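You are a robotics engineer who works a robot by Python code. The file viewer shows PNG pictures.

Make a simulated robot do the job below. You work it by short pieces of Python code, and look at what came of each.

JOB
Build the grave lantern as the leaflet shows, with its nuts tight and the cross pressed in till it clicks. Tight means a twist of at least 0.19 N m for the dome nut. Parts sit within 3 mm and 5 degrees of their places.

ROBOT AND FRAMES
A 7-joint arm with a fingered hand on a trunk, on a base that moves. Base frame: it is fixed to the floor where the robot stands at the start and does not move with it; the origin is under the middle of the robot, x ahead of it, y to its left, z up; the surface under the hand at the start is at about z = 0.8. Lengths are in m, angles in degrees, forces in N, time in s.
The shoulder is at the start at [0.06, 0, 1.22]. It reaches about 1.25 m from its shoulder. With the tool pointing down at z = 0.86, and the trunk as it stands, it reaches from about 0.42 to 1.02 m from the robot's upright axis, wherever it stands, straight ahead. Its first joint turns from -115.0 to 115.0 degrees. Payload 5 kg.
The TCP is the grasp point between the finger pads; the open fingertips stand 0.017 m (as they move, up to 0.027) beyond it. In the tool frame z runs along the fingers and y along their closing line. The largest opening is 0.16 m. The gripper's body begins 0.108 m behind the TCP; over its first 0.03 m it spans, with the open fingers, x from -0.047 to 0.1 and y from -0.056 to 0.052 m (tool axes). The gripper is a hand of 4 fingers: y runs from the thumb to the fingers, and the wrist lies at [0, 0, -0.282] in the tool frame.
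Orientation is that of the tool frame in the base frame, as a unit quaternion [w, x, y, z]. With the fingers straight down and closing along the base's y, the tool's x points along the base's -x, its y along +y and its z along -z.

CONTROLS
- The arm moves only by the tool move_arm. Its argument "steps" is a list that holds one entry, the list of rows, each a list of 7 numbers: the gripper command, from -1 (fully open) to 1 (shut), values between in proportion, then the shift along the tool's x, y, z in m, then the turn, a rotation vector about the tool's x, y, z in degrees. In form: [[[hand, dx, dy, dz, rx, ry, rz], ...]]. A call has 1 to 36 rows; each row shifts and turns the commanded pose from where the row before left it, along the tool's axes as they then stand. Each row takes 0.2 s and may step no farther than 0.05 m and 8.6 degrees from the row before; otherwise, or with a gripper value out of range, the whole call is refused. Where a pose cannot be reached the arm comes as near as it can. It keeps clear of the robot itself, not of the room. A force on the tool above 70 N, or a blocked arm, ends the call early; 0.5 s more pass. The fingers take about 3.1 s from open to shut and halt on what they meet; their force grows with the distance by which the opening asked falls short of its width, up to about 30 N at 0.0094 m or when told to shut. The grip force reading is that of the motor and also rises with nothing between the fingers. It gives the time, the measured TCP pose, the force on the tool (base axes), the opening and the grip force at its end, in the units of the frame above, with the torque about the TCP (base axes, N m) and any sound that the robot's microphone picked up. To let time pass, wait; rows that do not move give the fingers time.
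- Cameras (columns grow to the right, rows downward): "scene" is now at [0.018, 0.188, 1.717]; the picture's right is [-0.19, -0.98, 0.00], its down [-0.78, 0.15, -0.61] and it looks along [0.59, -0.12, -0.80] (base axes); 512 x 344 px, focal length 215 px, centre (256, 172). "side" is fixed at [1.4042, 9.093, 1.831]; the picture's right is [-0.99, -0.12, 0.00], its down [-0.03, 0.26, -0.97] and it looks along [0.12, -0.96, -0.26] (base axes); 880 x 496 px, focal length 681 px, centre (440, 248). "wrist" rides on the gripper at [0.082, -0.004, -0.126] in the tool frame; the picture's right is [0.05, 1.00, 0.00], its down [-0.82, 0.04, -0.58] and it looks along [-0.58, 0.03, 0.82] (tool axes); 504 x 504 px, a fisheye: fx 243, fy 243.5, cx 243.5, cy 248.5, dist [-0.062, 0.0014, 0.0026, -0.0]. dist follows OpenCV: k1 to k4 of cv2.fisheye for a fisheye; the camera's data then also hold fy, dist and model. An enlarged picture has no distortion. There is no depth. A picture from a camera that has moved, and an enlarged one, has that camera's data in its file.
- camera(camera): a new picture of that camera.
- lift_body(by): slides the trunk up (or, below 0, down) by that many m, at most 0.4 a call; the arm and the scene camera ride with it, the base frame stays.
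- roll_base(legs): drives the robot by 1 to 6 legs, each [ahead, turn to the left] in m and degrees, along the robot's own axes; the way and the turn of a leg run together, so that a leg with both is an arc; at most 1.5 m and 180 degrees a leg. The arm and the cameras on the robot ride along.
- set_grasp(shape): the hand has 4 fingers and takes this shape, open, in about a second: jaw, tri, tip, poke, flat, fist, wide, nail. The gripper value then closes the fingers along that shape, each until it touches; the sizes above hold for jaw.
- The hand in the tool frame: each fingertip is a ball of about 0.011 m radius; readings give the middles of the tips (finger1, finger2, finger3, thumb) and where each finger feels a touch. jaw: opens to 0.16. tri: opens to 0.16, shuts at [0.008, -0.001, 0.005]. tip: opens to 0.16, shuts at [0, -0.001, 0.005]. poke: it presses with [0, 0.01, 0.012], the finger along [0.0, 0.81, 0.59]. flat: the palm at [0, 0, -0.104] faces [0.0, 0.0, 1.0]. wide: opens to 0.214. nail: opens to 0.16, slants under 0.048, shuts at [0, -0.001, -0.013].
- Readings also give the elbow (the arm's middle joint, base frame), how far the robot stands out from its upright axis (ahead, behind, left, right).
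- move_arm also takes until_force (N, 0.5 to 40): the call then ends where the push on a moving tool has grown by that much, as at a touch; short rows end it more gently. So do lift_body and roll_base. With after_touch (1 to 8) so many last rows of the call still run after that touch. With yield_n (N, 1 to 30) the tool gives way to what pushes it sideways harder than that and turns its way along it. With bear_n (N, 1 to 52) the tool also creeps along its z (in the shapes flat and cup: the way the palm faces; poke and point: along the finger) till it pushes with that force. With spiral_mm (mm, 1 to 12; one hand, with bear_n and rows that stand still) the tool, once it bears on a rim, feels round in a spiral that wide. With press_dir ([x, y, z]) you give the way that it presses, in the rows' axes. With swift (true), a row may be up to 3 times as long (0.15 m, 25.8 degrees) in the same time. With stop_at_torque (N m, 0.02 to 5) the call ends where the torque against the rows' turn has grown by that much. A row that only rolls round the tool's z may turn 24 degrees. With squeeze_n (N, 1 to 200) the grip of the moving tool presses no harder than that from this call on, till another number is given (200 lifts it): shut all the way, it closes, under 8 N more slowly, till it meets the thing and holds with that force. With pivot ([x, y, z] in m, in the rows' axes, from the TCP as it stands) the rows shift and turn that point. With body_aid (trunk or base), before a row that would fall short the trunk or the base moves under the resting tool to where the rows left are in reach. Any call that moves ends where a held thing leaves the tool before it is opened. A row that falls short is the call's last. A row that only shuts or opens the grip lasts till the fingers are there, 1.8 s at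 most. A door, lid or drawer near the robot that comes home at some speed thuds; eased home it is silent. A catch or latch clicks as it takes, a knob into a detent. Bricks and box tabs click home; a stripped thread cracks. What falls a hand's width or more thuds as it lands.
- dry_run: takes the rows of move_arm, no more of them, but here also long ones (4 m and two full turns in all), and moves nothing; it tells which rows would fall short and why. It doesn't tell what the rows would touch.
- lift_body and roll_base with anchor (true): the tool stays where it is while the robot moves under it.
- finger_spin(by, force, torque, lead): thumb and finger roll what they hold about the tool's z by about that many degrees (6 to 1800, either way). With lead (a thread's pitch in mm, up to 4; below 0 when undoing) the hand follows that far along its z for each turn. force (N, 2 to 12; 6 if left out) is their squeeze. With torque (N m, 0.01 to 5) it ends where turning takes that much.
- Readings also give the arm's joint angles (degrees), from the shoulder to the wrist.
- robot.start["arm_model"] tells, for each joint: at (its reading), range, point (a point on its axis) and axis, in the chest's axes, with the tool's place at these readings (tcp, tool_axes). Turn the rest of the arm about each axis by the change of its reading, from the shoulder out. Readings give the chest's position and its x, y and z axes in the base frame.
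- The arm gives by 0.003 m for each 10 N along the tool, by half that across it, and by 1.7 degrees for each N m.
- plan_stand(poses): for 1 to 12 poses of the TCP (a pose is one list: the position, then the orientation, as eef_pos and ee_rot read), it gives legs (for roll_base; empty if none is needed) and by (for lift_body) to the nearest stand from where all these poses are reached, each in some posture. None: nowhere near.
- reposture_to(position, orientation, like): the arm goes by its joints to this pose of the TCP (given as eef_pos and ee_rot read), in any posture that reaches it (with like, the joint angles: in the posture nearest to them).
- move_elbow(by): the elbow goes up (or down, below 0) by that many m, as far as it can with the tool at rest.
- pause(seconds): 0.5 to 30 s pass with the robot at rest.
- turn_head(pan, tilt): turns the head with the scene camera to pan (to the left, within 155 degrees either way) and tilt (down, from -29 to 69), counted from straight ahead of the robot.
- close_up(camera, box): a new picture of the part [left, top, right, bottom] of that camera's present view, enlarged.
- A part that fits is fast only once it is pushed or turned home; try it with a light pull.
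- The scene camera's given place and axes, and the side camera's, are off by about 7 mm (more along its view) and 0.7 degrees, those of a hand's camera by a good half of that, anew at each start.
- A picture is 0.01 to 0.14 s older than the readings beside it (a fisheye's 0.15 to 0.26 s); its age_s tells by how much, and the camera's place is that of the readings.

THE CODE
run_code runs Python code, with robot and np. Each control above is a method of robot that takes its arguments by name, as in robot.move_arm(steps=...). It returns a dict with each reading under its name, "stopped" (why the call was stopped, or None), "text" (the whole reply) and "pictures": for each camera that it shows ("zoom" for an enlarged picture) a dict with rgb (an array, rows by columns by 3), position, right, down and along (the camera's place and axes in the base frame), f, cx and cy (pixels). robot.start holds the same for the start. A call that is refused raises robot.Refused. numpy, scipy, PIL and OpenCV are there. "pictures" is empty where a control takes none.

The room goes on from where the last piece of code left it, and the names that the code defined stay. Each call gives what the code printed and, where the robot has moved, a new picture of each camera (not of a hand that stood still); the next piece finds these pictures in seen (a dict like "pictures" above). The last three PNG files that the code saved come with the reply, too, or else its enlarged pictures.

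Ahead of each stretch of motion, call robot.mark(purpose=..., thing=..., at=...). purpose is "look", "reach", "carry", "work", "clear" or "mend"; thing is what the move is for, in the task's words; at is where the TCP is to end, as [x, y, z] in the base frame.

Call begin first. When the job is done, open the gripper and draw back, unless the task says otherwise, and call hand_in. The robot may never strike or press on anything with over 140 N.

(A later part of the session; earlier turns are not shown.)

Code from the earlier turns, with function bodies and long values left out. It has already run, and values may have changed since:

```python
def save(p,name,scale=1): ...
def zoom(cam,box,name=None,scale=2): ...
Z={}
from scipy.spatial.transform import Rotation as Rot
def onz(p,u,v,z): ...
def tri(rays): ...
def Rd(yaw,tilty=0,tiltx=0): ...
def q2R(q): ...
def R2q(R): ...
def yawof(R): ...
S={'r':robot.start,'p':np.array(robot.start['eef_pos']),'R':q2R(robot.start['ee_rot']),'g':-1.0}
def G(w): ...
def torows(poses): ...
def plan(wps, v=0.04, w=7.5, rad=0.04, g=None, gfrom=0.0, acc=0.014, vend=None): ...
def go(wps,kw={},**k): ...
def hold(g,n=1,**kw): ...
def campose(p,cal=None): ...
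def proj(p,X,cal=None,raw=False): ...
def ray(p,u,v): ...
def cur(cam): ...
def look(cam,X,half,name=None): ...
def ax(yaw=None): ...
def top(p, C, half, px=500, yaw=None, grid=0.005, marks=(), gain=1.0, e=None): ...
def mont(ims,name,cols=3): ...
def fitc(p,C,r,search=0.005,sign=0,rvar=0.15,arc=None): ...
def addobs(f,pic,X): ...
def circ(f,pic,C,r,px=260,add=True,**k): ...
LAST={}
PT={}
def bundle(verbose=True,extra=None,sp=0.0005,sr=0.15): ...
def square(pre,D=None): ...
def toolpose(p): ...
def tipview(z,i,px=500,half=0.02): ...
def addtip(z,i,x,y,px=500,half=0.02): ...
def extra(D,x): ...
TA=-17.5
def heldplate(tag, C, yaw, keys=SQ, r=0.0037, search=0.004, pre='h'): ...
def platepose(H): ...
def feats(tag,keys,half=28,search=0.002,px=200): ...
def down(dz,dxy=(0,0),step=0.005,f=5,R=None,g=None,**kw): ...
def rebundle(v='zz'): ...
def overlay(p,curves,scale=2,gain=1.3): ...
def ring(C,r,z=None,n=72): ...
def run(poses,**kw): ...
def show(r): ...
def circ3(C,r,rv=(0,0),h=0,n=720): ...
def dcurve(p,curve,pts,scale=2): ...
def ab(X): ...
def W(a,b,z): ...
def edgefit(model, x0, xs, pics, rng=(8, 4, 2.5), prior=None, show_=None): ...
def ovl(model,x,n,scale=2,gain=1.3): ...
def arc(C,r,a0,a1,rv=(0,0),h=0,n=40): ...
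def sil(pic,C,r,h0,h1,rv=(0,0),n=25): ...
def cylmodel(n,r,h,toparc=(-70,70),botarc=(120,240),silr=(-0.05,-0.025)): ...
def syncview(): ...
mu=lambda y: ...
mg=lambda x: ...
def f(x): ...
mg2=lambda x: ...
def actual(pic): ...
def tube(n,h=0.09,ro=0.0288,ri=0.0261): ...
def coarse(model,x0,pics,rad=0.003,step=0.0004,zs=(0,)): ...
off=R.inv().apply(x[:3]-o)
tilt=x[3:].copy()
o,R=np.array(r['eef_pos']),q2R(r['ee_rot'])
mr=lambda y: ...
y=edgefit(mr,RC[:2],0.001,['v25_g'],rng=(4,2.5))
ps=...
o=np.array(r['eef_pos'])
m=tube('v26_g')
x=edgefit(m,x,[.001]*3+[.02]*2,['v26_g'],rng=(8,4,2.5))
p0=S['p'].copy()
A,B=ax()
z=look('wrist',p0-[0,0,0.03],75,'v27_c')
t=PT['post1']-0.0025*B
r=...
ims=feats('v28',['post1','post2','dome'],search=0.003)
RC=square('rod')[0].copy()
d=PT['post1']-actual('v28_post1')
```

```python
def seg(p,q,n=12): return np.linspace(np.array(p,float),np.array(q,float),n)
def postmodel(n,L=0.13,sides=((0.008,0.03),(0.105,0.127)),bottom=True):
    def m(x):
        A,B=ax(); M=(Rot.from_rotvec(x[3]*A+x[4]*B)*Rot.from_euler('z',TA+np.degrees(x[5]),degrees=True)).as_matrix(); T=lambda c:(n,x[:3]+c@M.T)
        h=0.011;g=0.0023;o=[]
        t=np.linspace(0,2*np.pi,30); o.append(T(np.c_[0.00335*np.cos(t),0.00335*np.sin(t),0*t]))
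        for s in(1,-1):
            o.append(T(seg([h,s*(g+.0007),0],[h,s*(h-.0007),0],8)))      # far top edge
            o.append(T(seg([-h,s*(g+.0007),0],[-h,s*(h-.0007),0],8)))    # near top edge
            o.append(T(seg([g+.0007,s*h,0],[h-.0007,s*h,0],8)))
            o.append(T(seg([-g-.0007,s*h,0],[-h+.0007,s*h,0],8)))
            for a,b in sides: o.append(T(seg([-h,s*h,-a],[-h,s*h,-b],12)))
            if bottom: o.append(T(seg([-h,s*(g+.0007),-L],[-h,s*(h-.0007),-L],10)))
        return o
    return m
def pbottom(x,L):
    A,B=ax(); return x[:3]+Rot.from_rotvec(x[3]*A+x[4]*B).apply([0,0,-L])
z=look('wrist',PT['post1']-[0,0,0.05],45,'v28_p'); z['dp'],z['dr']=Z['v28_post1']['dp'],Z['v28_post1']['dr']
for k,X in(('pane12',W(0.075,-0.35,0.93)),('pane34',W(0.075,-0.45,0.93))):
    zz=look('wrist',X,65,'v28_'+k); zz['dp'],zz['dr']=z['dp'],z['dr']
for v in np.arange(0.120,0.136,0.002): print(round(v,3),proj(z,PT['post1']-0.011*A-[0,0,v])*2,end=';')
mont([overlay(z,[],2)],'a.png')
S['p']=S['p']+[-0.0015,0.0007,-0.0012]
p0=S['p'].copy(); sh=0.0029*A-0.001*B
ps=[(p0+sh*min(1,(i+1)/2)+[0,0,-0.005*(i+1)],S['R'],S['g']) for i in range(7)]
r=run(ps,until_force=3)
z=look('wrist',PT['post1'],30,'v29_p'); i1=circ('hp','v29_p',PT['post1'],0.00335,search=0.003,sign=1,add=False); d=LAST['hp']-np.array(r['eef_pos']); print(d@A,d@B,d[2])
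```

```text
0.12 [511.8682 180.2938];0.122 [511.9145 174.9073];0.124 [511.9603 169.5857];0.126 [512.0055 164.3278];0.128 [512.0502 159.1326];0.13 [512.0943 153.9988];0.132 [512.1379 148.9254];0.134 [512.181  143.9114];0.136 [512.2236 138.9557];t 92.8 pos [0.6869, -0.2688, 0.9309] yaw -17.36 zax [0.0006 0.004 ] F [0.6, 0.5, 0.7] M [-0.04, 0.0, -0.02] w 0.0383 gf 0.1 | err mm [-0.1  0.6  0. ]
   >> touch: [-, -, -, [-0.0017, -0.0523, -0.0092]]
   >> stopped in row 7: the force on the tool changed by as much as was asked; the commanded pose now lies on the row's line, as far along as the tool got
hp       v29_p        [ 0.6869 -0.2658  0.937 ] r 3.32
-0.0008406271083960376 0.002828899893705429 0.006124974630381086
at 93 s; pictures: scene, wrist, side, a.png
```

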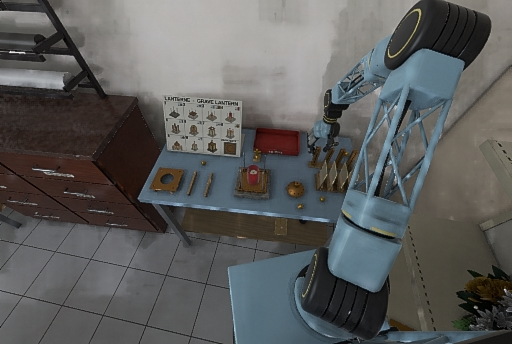

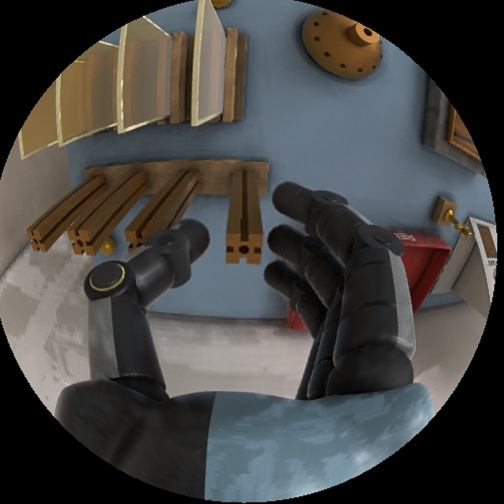

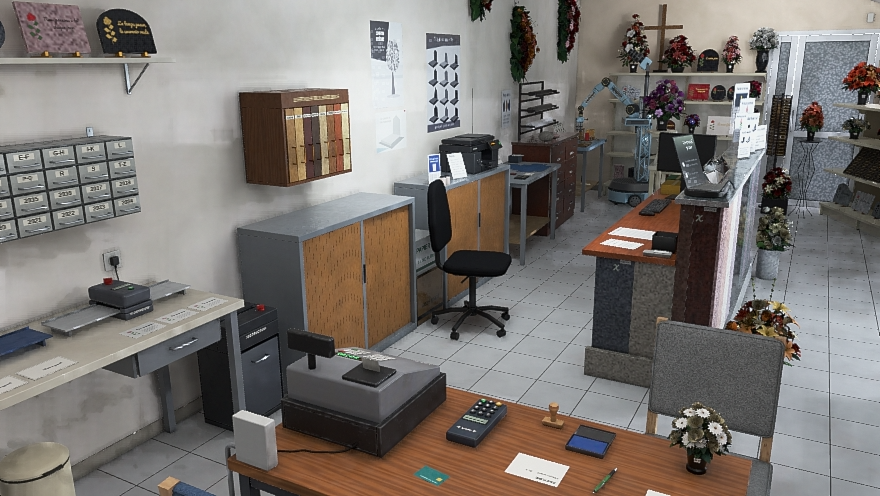

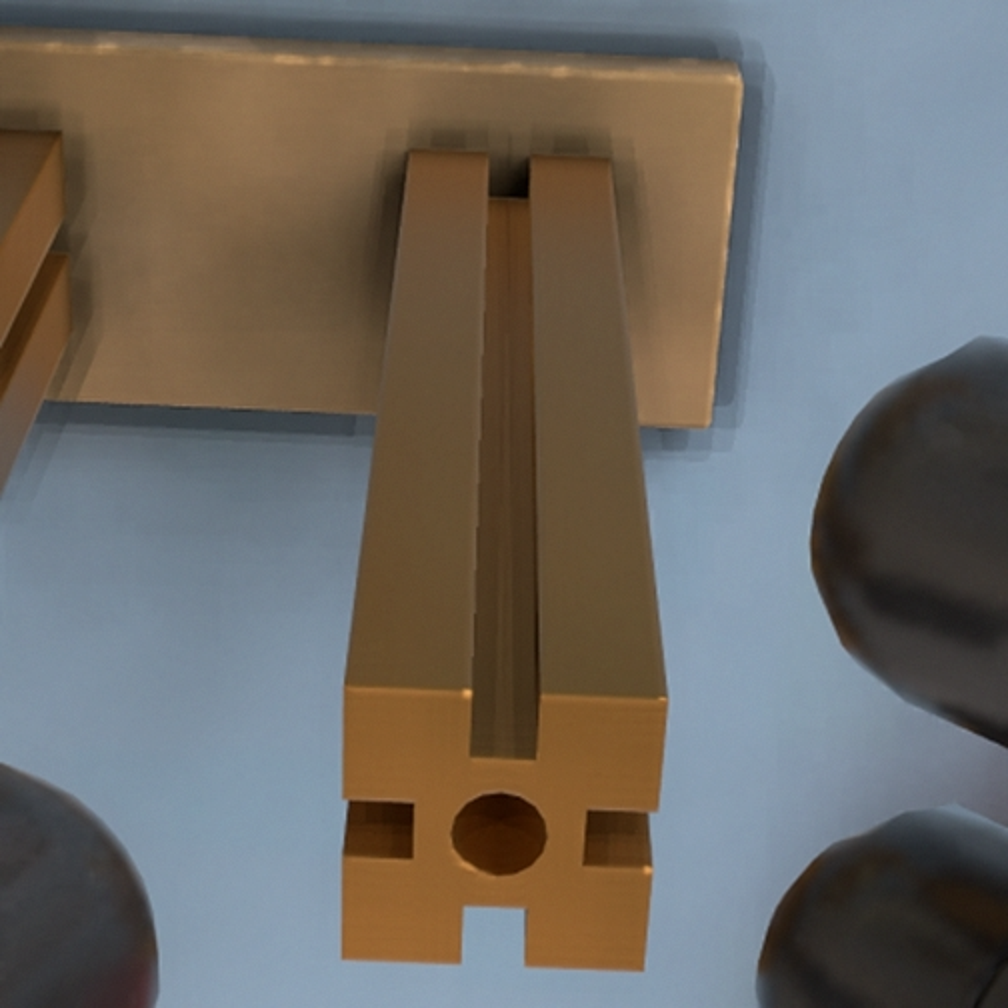

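```python
r=hold(G(0.008),1,squeeze_n=22); print(r['fingertips'])
z=look('wrist',PT['post1']-[0,0,0.04],52,'v30_p'); m=postmodel('v30_p')
x=np.r_[LAST['hp'],0,0,0]; x[:3]+=coarse(m,x,['v30_p'],rad=0.002,zs=(-0.001,0,0.001))
XS=[.001]*3+[.01]*3
x=edgefit(m,x,XS,['v30_p'],rng=(6,4,2.5)); d=x[:3]-np.array(r['eef_pos']); print(d@A,d@B,d[2],np.degrees(x[3:]))
mont([ovl(m,x,'v30_p',1.7)],'a.png')
```

```text
t 94.1 pos [0.6869, -0.2686, 0.9306] yaw -17.36 zax [0.0009 0.0059] F [-0.1, -0.1, -0.9] M [0.08, -0.03, 0.01] w 0.0146 gf 22.4 | err mm [-0.1  0.8 -0.3]
   >> mean force: [-0.05, 0.63, 0.15]
   >> touch: [-, [-0.001, 0.0168, 0.0072], -, [-0.0013, -0.0053, 0.0031]]
[[0.0299, 0.0094, 0.0027], [0.0003, 0.0235, 0.0063], [-0.03, 0.0092, 0.0031], [0.0002, -0.0154, 0.0018]]
edgefit median px 0.17
-0.002109049328972395 0.005444425601370435 0.0071851866885953575 [-0.464  -0.121  -0.1083]
at 94 s; pictures: scene, wrist, side, a.png
```

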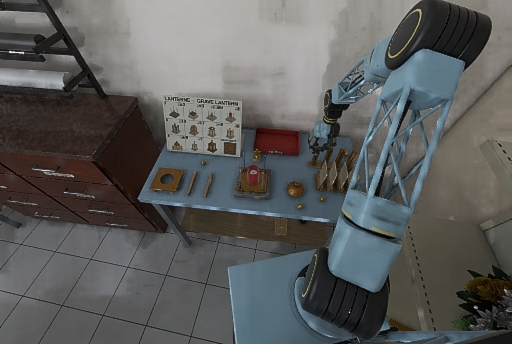

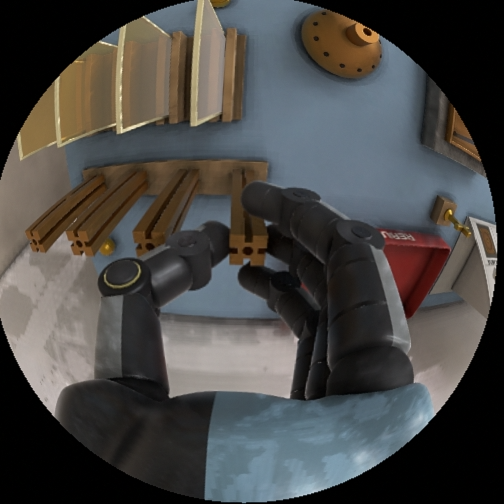

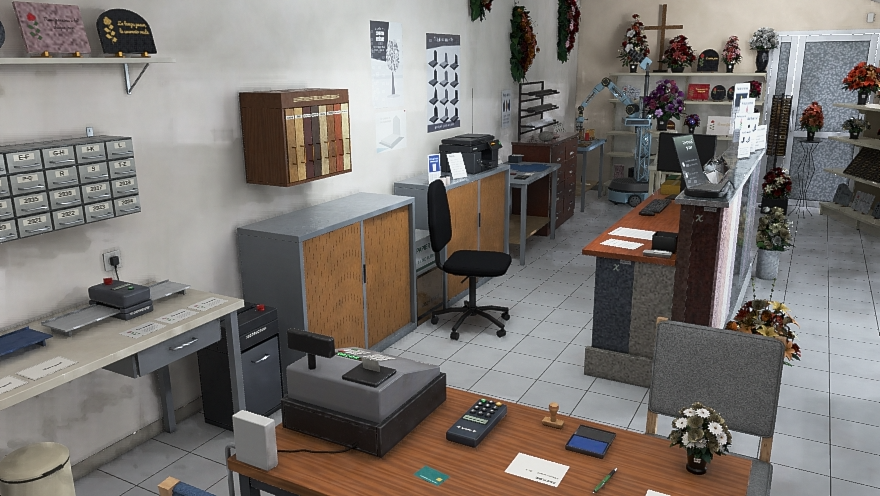

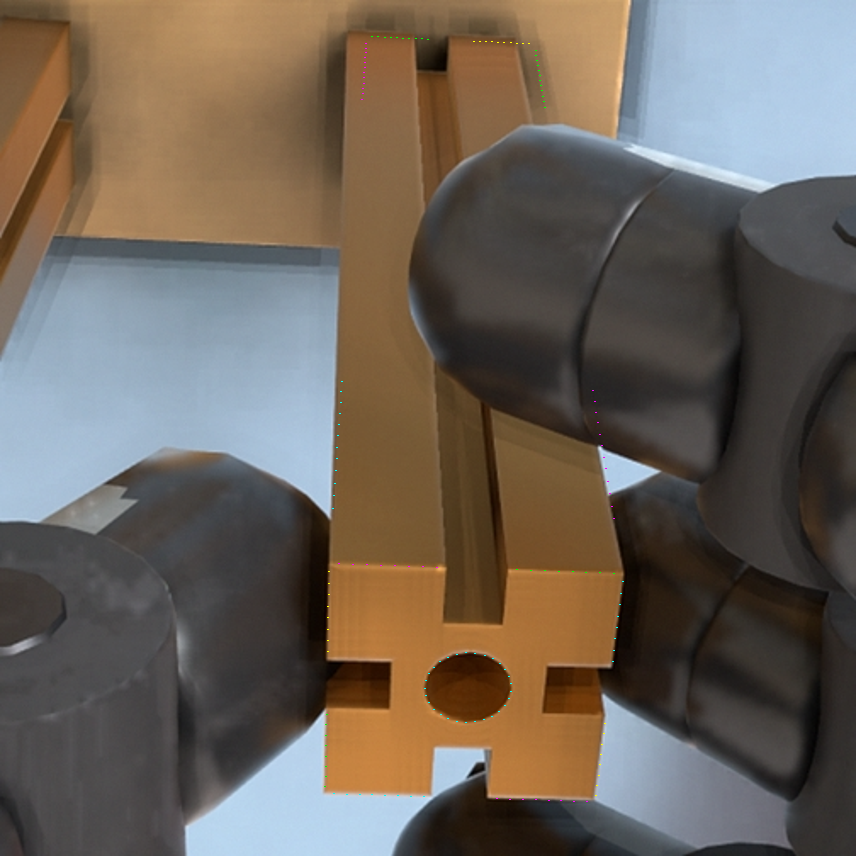

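```python
def fitpost(n,x0,L=0.13,rb=0.008,rt=0.003):
    A,B=ax(); x=np.array(x0,float)
    mt=postmodel(n,sides=(),bottom=False); x[:3]+=coarse(mt,x,[n],rad=rt,zs=(-0.002,-0.001,0,0.001,0.002))
    t=x[3:5].copy(); y=edgefit(lambda y:mt(np.r_[y[:3],t,y[3]]),np.r_[x[:3],x[5]],[.001]*3+[.01],[n],rng=(6,3)); x[:3]=y[:3]; x[5]=y[3]
    mb=lambda x:[c for c in postmodel(n,sides=((0.112,0.128),))(x) if (c[1][:,2]<x[2]-0.05).all()]
    d=coarse(mb,x,[n],rad=rb,step=0.0003); x[3]+=d@B/L; x[4]-=d@A/L
    m=postmodel(n,sides=((0.003,0.015),(0.112,0.128)))
    x=edgefit(m,x,XS,[n],rng=(4,2.5))
    print('post top',ab(x[:3]),'tilt/yaw',np.degrees(x[3:]),'bottom',ab(pbottom(x,L)))
    return x,m
x,m=fitpost('v30_p',x)
p0=S['p'].copy(); sh=-0.0026*B+0.0008*A
robot.mark(purpose="carry",thing="corner post",at=[float(v) for v in (PT['rodFL']-0.0054*B)[:2]]+[0.958])
ps=[(p0+sh+[0,0,dz],S['R'],S['g']) for dz in (0.001,0.005,0.012,0.022,0.034,0.046,0.056,0.062)]
r=run(ps)
o=np.array(r['eef_pos'])
z=look('wrist',o-[0,0,0.035],52,'v31_p'); x[:3]=o+d if False else x[:3]+sh+[0,0,0.062]; x[3:5]=0
x,m=fitpost('v31_p',x); d=x[:3]-o; print(d@A,d@B,d[2])
mont([ovl(m,x,'v31_p',1.7)],'a.png')
```

```text
edgefit median px 0.21
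edgefit median px 0.25
post top [ 0.1638 -0.3069  0.9382] tilt/yaw [-1.5686  0.0735 -0.5361] bottom [ 0.1636 -0.3105  0.8083]
t 96.3 pos [0.6865, -0.273, 0.9904] yaw -17.49 zax [-0.0014  0.0043] F [0.1, -0.5, -1.0] M [-0.01, 0.01, -0.01] w 0.0103 gf 9.6 | err mm [-0.5 -0.8 -2.5]
   >> touch: [-, [-0.0014, 0.0142, 0.0081], -, [-0.0012, -0.008, 0.0043]]
edgefit median px 0.25
edgefit median px 0.16
post top [ 0.1684 -0.3133  0.9962] tilt/yaw [-0.2723 -0.5579 -0.3867] bottom [ 0.1696 -0.314   0.8662]
0.0011840573913465902 0.0033829341029775546 0.0057787535000164425
at 96 s; pictures: scene, wrist, side, a.png
```

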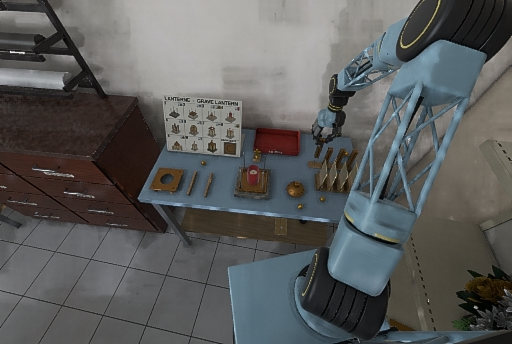

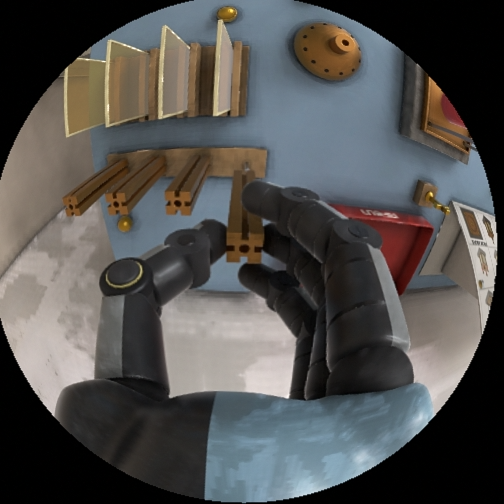

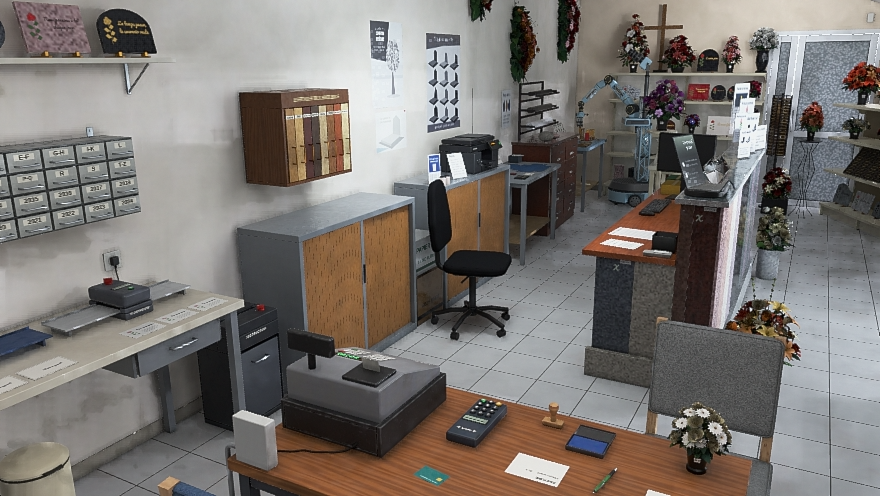

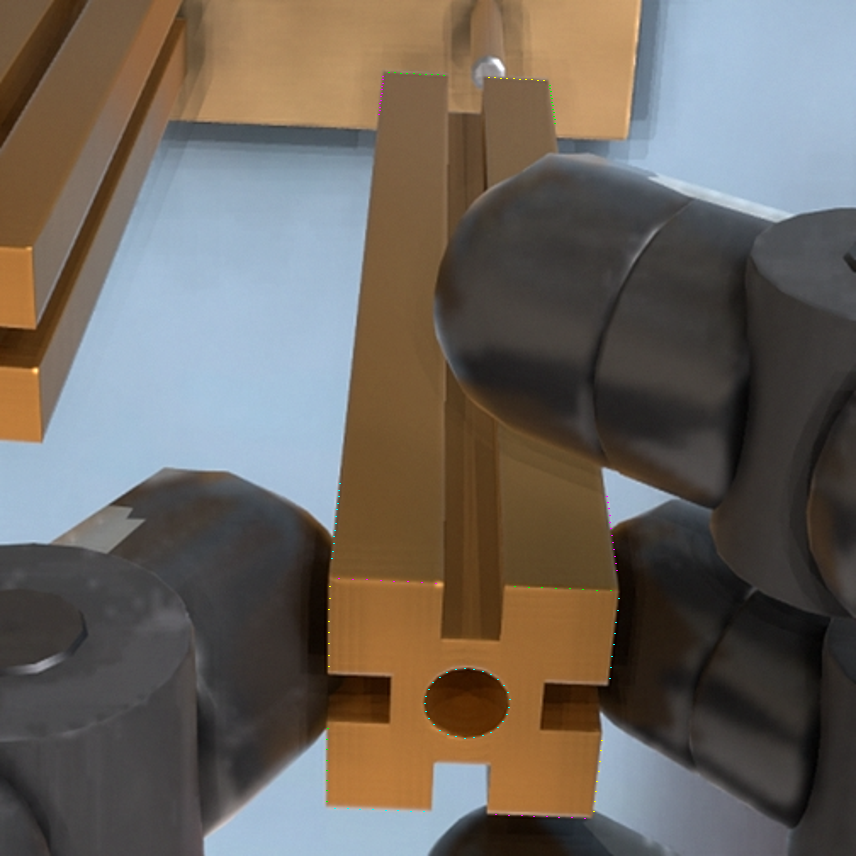

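```python
PH={'x':x.copy(),'o':o.copy()}
def posthover(rod,tag,gap=0.007,others=None):
    boff=pbottom(PH['x'],0.13)-PH['o']; t=PT[rod]+[0,0,gap]-boff
    p0=S['p'].copy()
    r=go([((p0[0],p0[1],1.15),None),((t[0],t[1],1.15),None),(t,None)],rad=0.06,v=0.04,acc=0.008)
    return postcheck(rod,tag,others)
def postcheck(rod,tag,others=None,quiet=True):
    global RC
    o=np.array(S['r']['eef_pos'])
    ims=feats(tag,others,search=0.003,px=150); mont(ims,'b.png',6)
    z=look('wrist',o-[0,0,0.035],52,tag+'_p')
    import io,contextlib
    with contextlib.redirect_stdout(io.StringIO()) as f: rebundle()
    L=f.getvalue().split('\n'); print(L[2]); print(L[-2])
    syncview(); RC=square('rod')[0].copy()
    x=PH['x'].copy(); x[:3]+=actual(tag+'_p')-PH['o']
    x,m=fitpost(tag+'_p',x); PH['x']=x.copy(); PH['o']=actual(tag+'_p')
    e=pbottom(x,0.13)-PT[rod]; A,B=ax(); print('foot - rod tip mm: a %.2f b %.2f z %.2f'%(e@A*1000,e@B*1000,e[2]*1000))
    rl=[(tag+'_p',c) for n,c in sil(tag+'_p',PT[rod],0.003,-0.14,-0.04)]
    mont([ovl(lambda _:m(x)+rl,0,tag+'_p',1.7)],'a.png')
    return e
e=posthover('rodFL','v32',others=['rodNR','rodNL','rodFR','rfNR','rfFR','dome'])
```

```text
t 100.4 pos [0.6832, 0.1065, 1.1147] yaw -17.49 zax [-0.0014  0.0043] F [-0.4, 0.6, -1.6] M [0.0, 0.01, 0.01] w 0.0107 gf 8.6 | err mm [ 1.4 -3.6  1.9]
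   >> touch: [-, [-0.0009, 0.0136, 0.0082], -, [-0.0012, -0.0079, 0.0043]]
rodNR    v32_rodNR    [0.5594 0.046  0.9816] r 1.97
rodNL    v32_rodNL    [0.5893 0.1412 0.9816] r 1.97
rodFR    v32_rodFR    [0.6545 0.0161 0.9816] r 1.96
rfNR     v32_rfNR     [0.6564 0.4721 0.8249] r 3.66
rfFR     v32_rfFR     [0.7517 0.4418 0.8249] r 3.67
dome     v32_dome     [ 0.5467 -0.122   0.8642] r 4.28
rms mm 0.12 [(('post4', 's_racks'), np.float64(0.29)), (('rfFL', 's_plates'), np.float64(0.29)), (('flNR', 's_plates'), np.float64(0.27))]
('wrist', 100.4) [0.2  0.7  0.22] [-0.02 -0.02  0.02]
edgefit median px 0.35
edgefit median px 0.12
post top [0.0481 0.0475 1.1199] tilt/yaw [ 1.1282 -0.3886 -0.426 ] bottom [0.0489 0.05   0.9899]
foot - rod tip mm: a -0.94 b 0.02 z 8.25
at 100 s; pictures: scene, wrist, side, b.png, a.png
```

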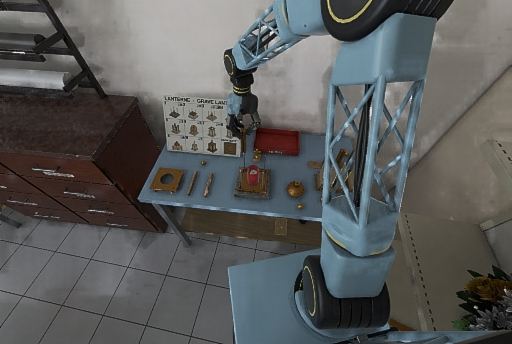

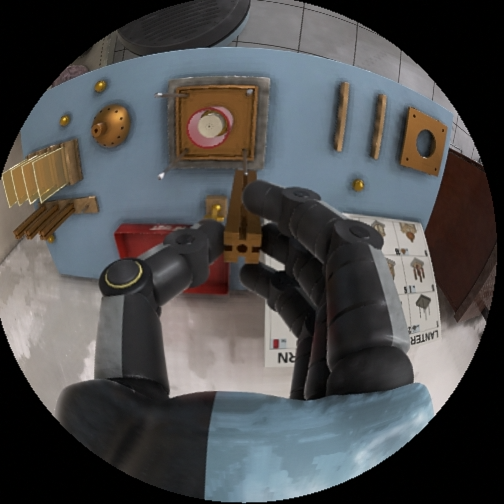

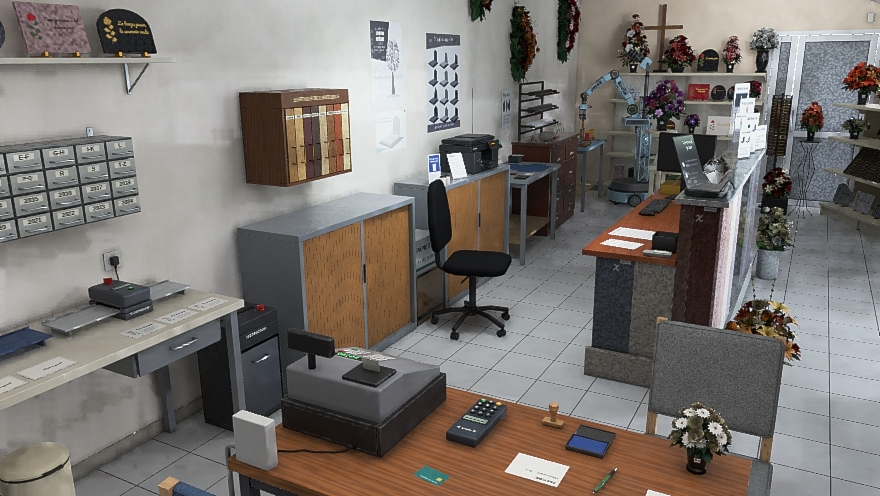

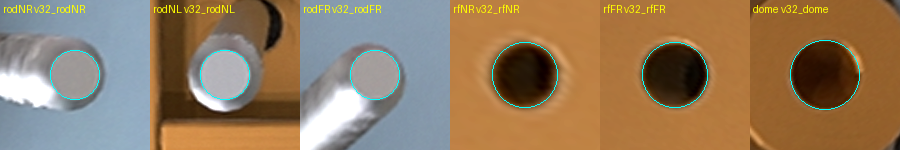

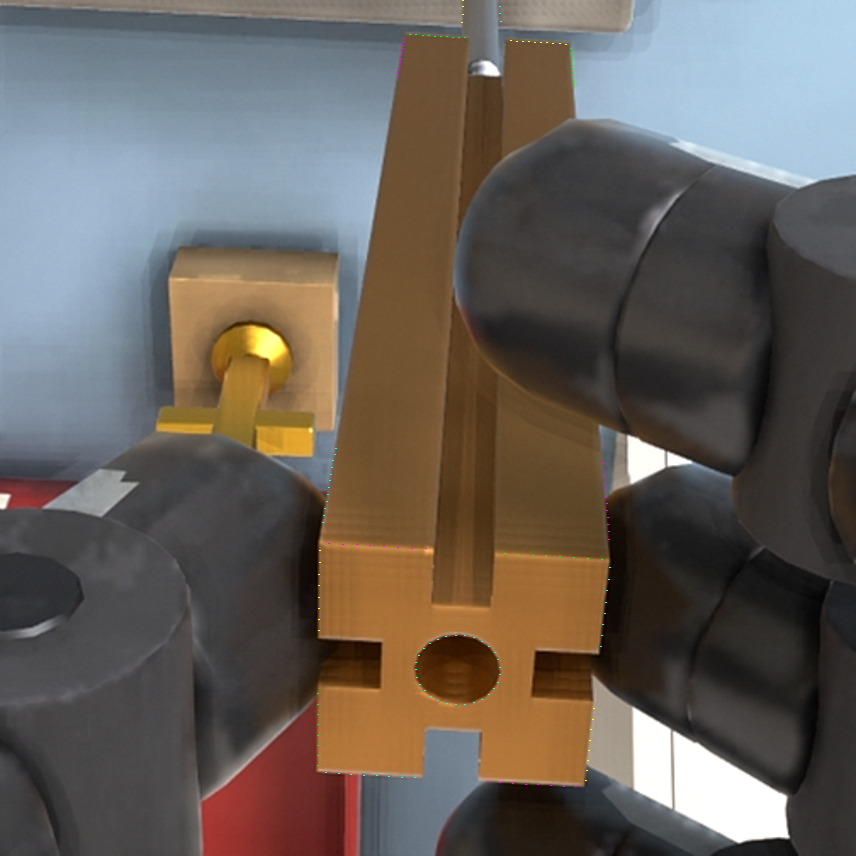

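```python
def postdown(rod,e,f=2.5,depth=0.125):
    A,B=ax(); p0=S['p'].copy(); c0=-np.r_[e[:2],0]; c1=np.r_[(PT[rod]-PH['x'][:3])[:2],0]; gap=e[2]
    ds=[gap*0.4,gap-0.001,gap+0.001,gap+0.003,gap+0.006,gap+0.010]+list(np.arange(gap+0.015,gap+depth+1e-6,0.005))
    ps=[(p0+c0+(c1-c0)*np.clip((d-gap-0.006)/0.04,0,1)+[0,0,-d],S['R'],S['g']) for d in ds]
    return run(ps,until_force=f)
def postview(rod,tag,others):
    e=postcheck(rod,tag,others); return e
r=postdown('rodFL',e)
e=postcheck('rodFL','v33',['rodNR','rodNL','dome'])
```

```text
t 105.7 pos [0.6852, 0.1115, 1.0157] yaw -17.49 zax [0.0003 0.002 ] F [-0.7, -1.9, -0.5] M [-0.03, 0.05, 0.02] w 0.0106 gf 8.5 | err mm [ 0.9 -0.5  0. ]
   >> touch: [-, [-0.0014, 0.0132, 0.0067], -, [-0.0014, -0.0089, 0.0048]]
   >> stopped in row 24: the force on the tool changed by as much as was asked; the commanded pose now lies on the row's line, as far along as the tool got
rodNR    v33_rodNR    [0.5613 0.048  0.9816] r 1.95
rodNL    v33_rodNL    [0.5912 0.1425 0.9816] r 1.96
dome     v33_dome     [ 0.5486 -0.1194  0.8642] r 4.22
rms mm 0.12 [(('rfFL', 's_plates'), np.float64(0.3)), (('post4', 's_racks'), np.float64(0.28)), (('flNR', 's_plates'), np.float64(0.27))]
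('wrist', 105.7) [-0.79 -0.28  0.57] [-0.12  0.19  0.12]
edgefit median px 0.23
edgefit median px 0.27
post top [0.049  0.0512 1.0215] tilt/yaw [-0.724  -0.473  -0.4265] bottom [0.0501 0.0495 0.8916]
foot - rod tip mm: a 0.15 b -0.50 z -89.99
at 106 s; pictures: scene, wrist, side, b.png, a.png
```

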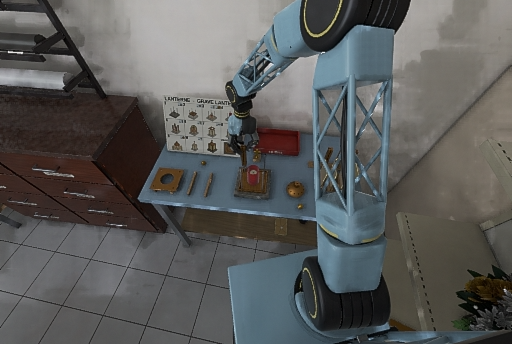

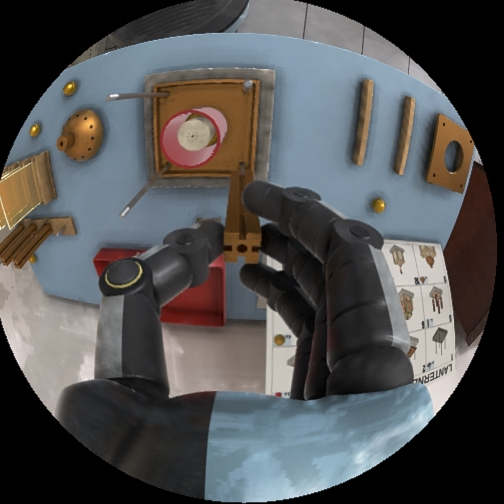

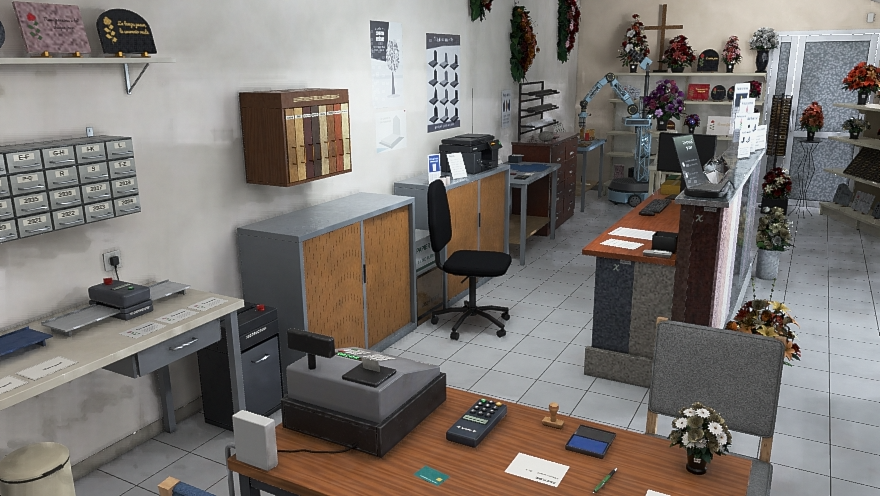

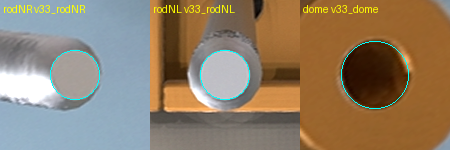

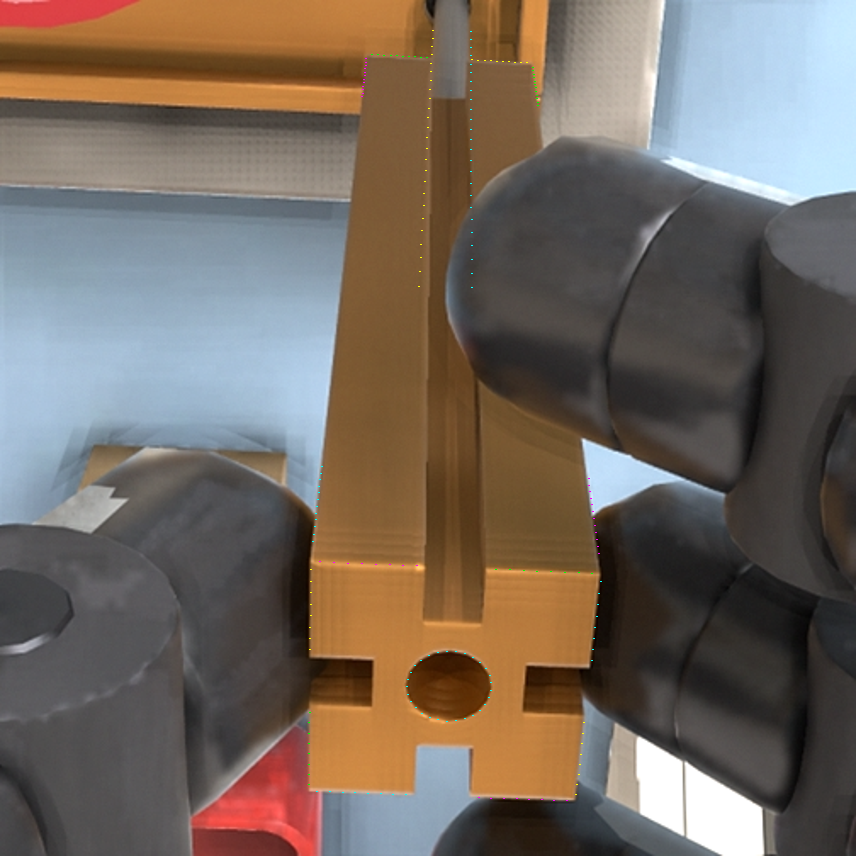

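```python
def postseat(rod,f=4,extra=0.004,c=None):
    A,B=ax(); p0=S['p'].copy(); c=np.r_[(PT[rod]-PH['x'][:3])[:2],0] if c is None else c; rem=pbottom(PH['x'],0.13)[2]-0.834
    ds=list(np.arange(0.005,rem-0.011,0.005))+list(np.arange(max(rem-0.010,0.002),rem+extra+1e-6,0.0025))
    return run([(p0+c*min(1,(i+1)/2)+[0,0,-d],S['R'],S['g']) for i,d in enumerate(ds)],until_force=f)
r=postseat('rodFL',c=0.0006*A-0.0015*B)
e=postcheck('rodFL','v34',['rodNR','rodNL','dome'])
```

```text
t 109.0 pos [0.6845, 0.1111, 0.9644] yaw -17.49 zax [0.0006 0.004 ] F [-0.2, -0.2, -1.0] M [0.03, 0.01, -0.01] w 0.0109 gf 9.5 | err mm [0.1 0.7 0. ]
   >> touch: [-, [-0.0005, 0.0134, 0.0067], -, [-0.0006, -0.0087, 0.0049]]
   >> stopped in row 14: the force on the tool changed by as much as was asked; the commanded pose now lies on the row's line, as far along as the tool got
rodNR    v34_rodNR    [0.5595 0.0463 0.9815] r 1.97
rodNL    v34_rodNL    [0.5898 0.1421 0.9815] r 1.98
dome     v34_dome     [ 0.5466 -0.1223  0.8642] r 4.18
rms mm 0.12 [(('rfFL', 's_plates'), np.float64(0.3)), (('post4', 's_racks'), np.float64(0.28)), (('flNR', 's_plates'), np.float64(0.27))]
('wrist', 109.0) [-0.11 -0.14 -0.25] [ 0.04 -0.04  0.04]
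edgefit median px 0.24
edgefit median px 0.28
post top [0.0492 0.0505 0.9703] tilt/yaw [ 0.1057 -0.0628 -0.4216] bottom [0.0493 0.0507 0.8403]
foot - rod tip mm: a -0.60 b 0.67 z -141.22
at 109 s; pictures: scene, wrist, side, b.png, a.png
```

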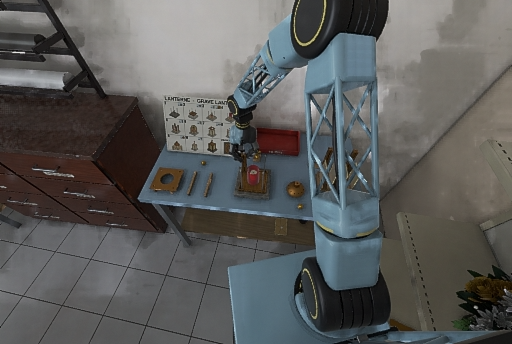

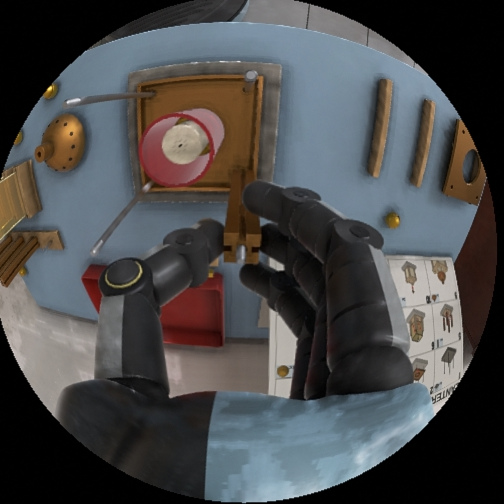

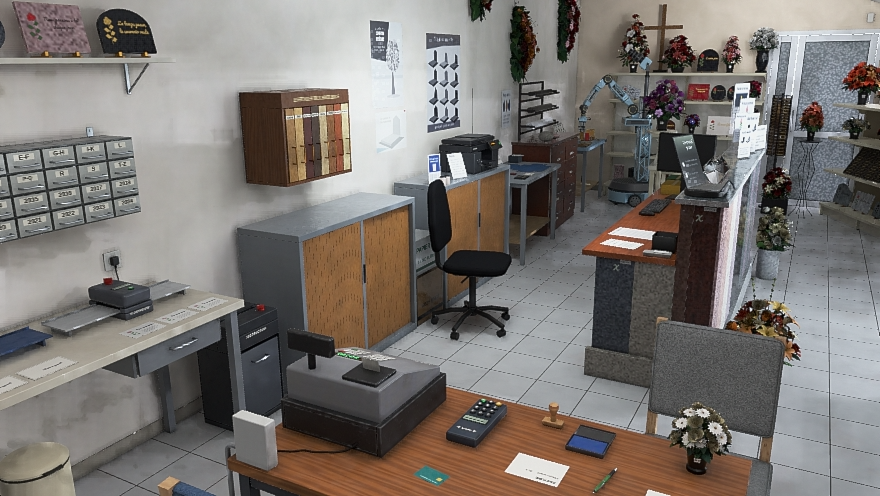

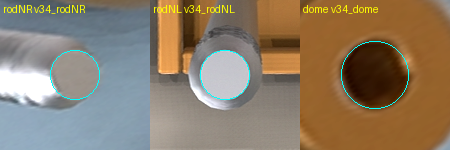

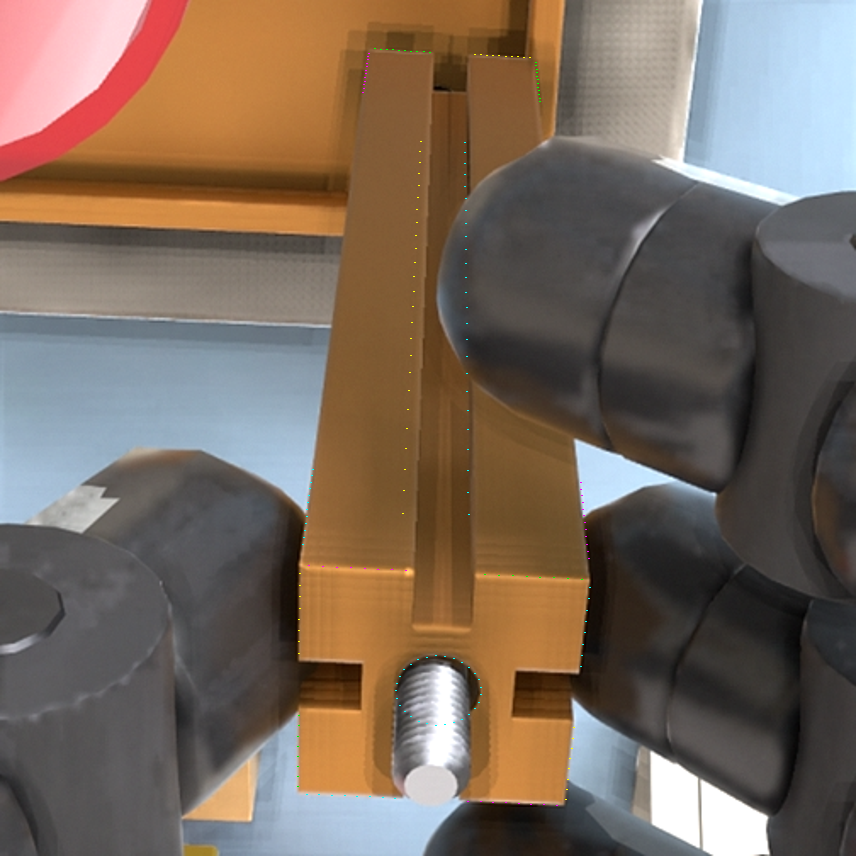

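```python
z=look('wrist',W(0,0,0.84),70,'v34_fl'); z['dp'],z['dr']=Z['v34_p']['dp'],Z['v34_p']['dr']
def rimmodel(n):
    def m(x):
        A,B=ax(TA+np.degrees(x[3])); c=np.array(x[:3]); o=[]
        for h in(x[4],x[5]):
            o+=[(n,seg(c+h*A-0.02*B,c+h*A+0.03*B)),(n,seg(c-h*A-0.03*B,c-h*A+0.035*B)),(n,seg(c+h*B-0.03*A,c+h*B+0.03*A))]
        o+=[(n,seg(c-x[5]*B-0.04*A,c-x[5]*B-0.02*A)),(n,seg(c-x[4]*B-0.04*A,c-x[4]*B-0.02*A))]
        return o
    return m
top(z,W(0,0,0.841),0.072,1440,grid=0,marks=[(W(0.05*s,0.05*t,0.841),0.003) for s in(1,-1) for t in(1,-1)]).save('a.png')
p0=S['p'].copy()
ps=[(p0-0.0017*B*min(1,(i+1)/2)+[0,0,-dz],S['R'],S['g']) for i,dz in enumerate((-0.0005,-0.0005,0.001,0.003,0.005,0.007,0.009,0.011))]
r=run(ps,until_force=4)
z=look('wrist',np.array(r['eef_pos'])-[0,0,0.035],52,'v35_p'); save(z,'b.png',1.5)
```

```text
t 110.5 pos [0.6837, 0.1093, 0.9632] yaw -17.38 zax [-0.0011  0.0062] F [0.7, 1.3, 1.3] M [0.02, 0.02, 0.01] w 0.0109 gf 8.7 | err mm [-0.2  0.5  0. ]
   >> touch: [-, [-0.0003, 0.0141, 0.0068], -, [-0.0008, -0.0082, 0.0043]]
   >> stopped in row 5: the force on the tool changed by as much as was asked; the commanded pose now lies on the row's line, as far along as the tool got
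at 110 s; pictures: scene, wrist, side, a.png, b.png
```

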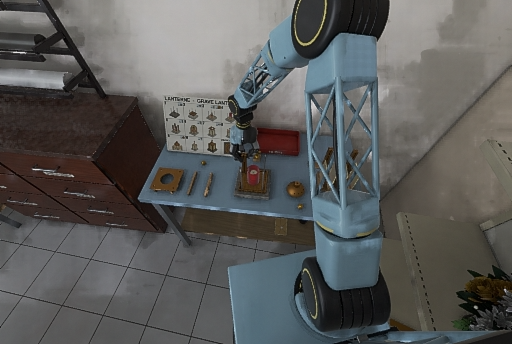

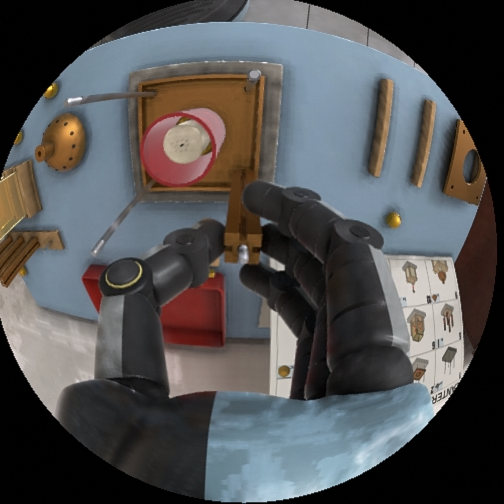

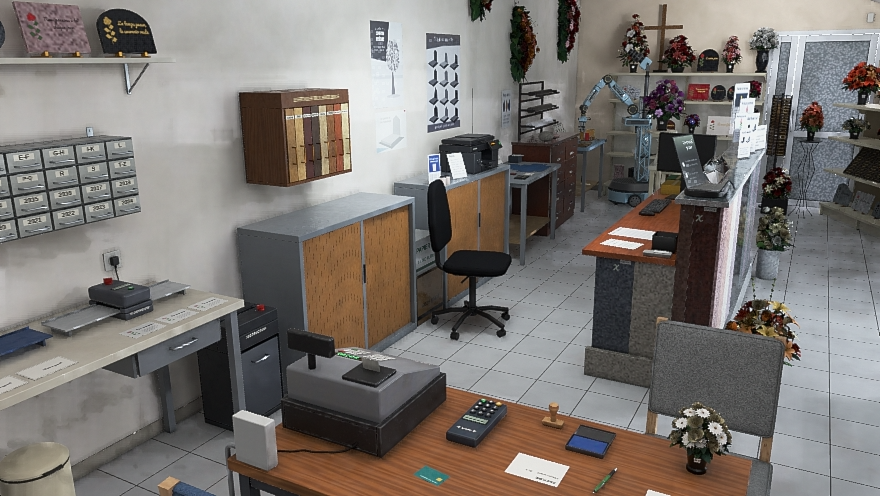

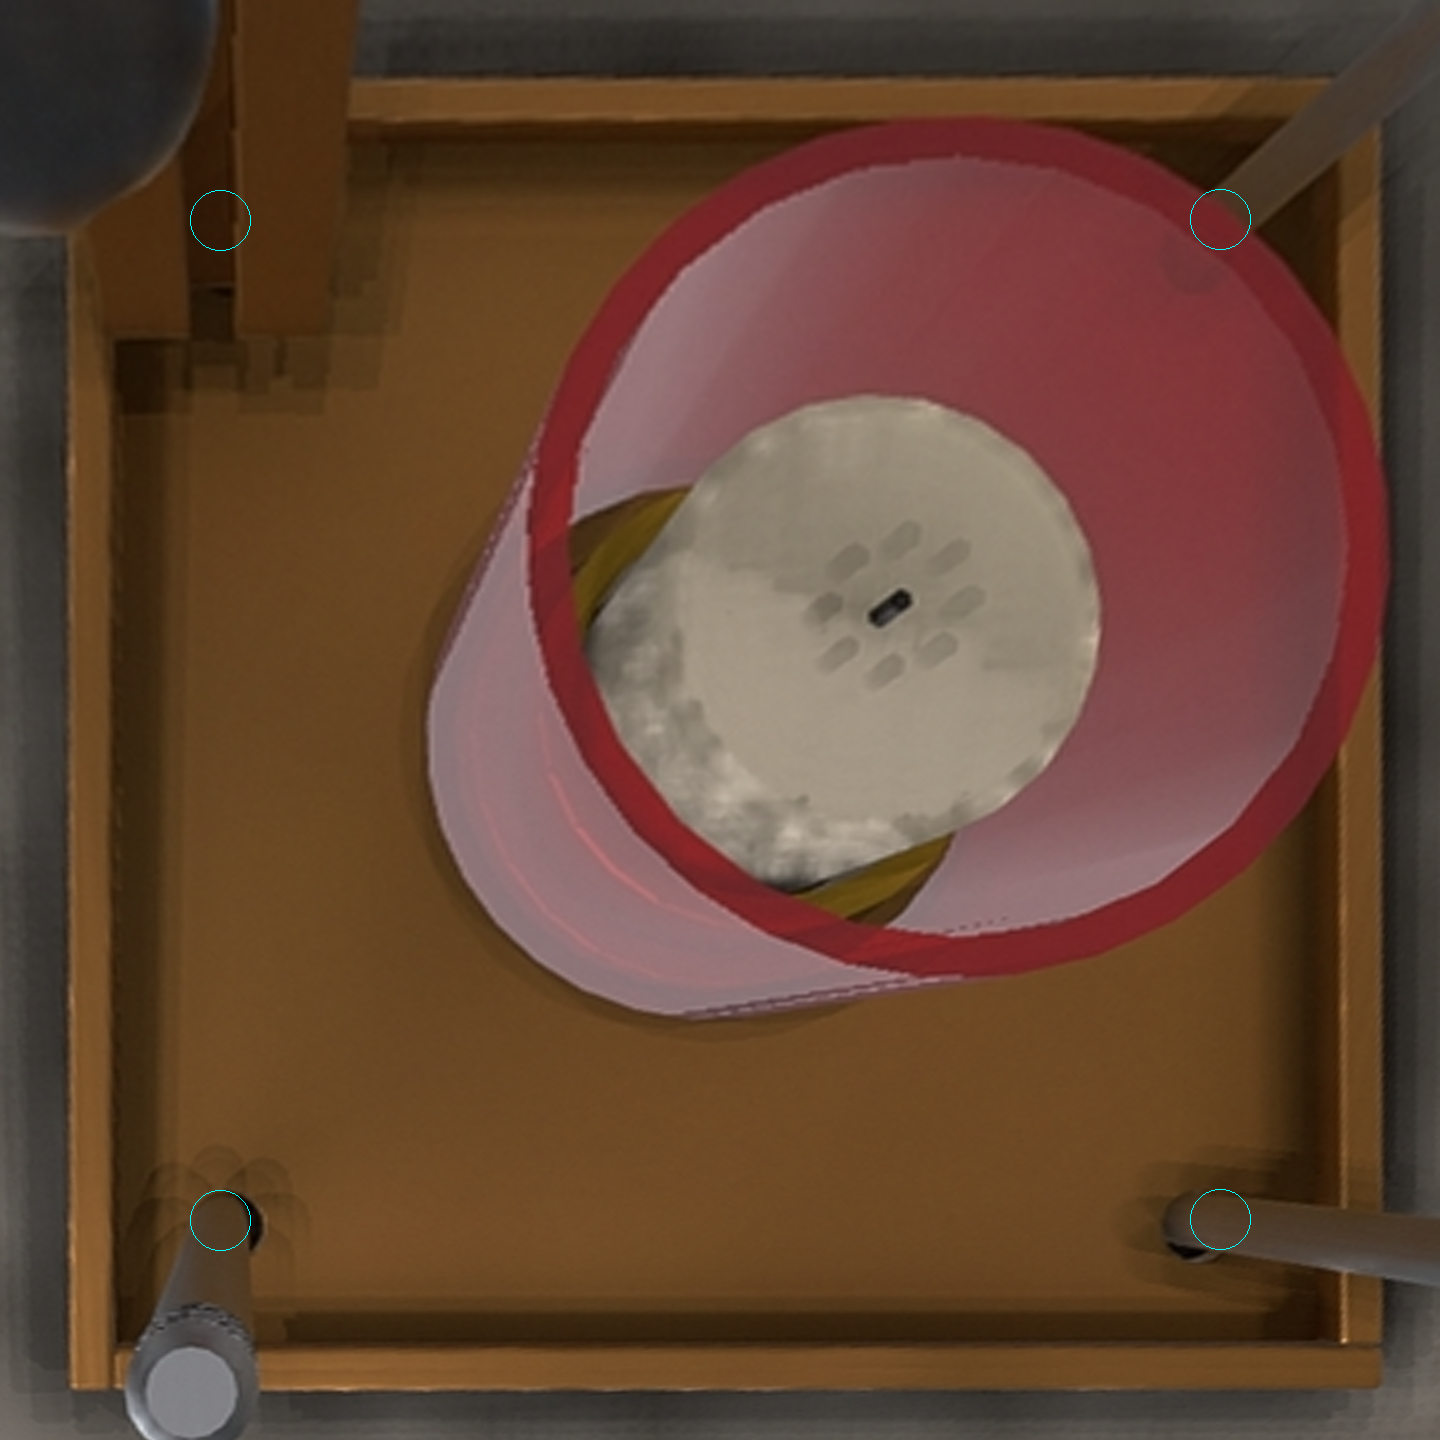

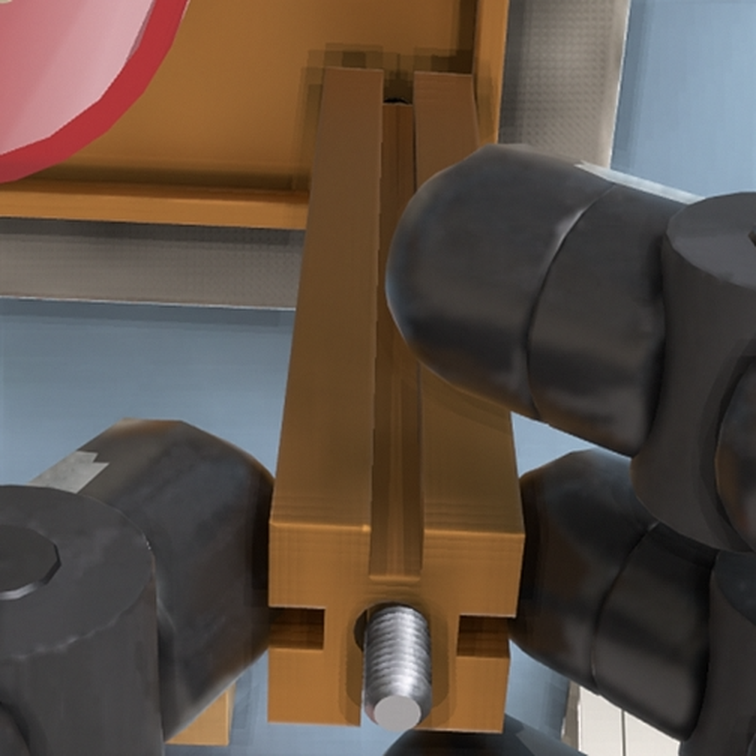

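```python
def lean(da,db,base=None): 
    A,B=ax(); return Rot.from_rotvec(np.radians(da)*A+np.radians(db)*B)*(base or Rd(TA+0.4))
p0=S['p'].copy(); R1=lean(-1.5,2.0)
ps=[(p0+[0,0,0.0035],S['R'],S['g']),(p0+[0,0,0.004]-0.0005*A,R1,S['g'])]
ps+=[(p0-0.0005*A+[0,0,-dz],R1,S['g']) for dz in (-0.003,-0.001,0.001,0.003,0.005,0.007,0.009,0.011)]
r=run(ps,until_force=4.5)
e=postcheck('rodFL','v36',['rodNR','rodNL','rodFL','dome'])
```

```text
t 113.1 pos [0.6853, 0.1086, 0.9562] yaw -17.36 zax [-0.0436 -0.0075] F [-0.4, 1.2, -0.2] M [0.05, -0.01, -0.01] w 0.0106 gf 9.0 | err mm [ 1.9 -0.3  0. ]
   >> touch: [-, [0.0004, 0.013, 0.0065], -, [0.0001, -0.0088, 0.0042]]
   >> stopped in row 10: the force on the tool changed by as much as was asked; the commanded pose now lies on the row's line, as far along as the tool got
rodNR    v36_rodNR    [0.5592 0.0476 0.9816] r 1.96
rodNL    v36_rodNL    [0.5894 0.143  0.9816] r 1.98
rodFL    v36_rodFL    [0.6845 0.1129 0.9816] r 1.97
dome     v36_dome     [ 0.5463 -0.1204  0.8642] r 4.21
rms mm 0.11 [(('rfFL', 's_plates'), np.float64(0.29)), (('post4', 's_racks'), np.float64(0.29)), (('flNR', 's_plates'), np.float64(0.27))]
('wrist', 113.1) [ 0.25 -0.78 -0.01] [-0.05 -0.06  0.07]
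edgefit median px 0.22
edgefit median px 0.27
post top [0.0496 0.0494 0.9629] tilt/yaw [-0.0625 -0.2912 -0.2717] bottom [0.0503 0.0492 0.8329]
foot - rod tip mm: a 0.31 b -0.79 z -148.56
at 113 s; pictures: scene, wrist, side, b.png, a.png
```

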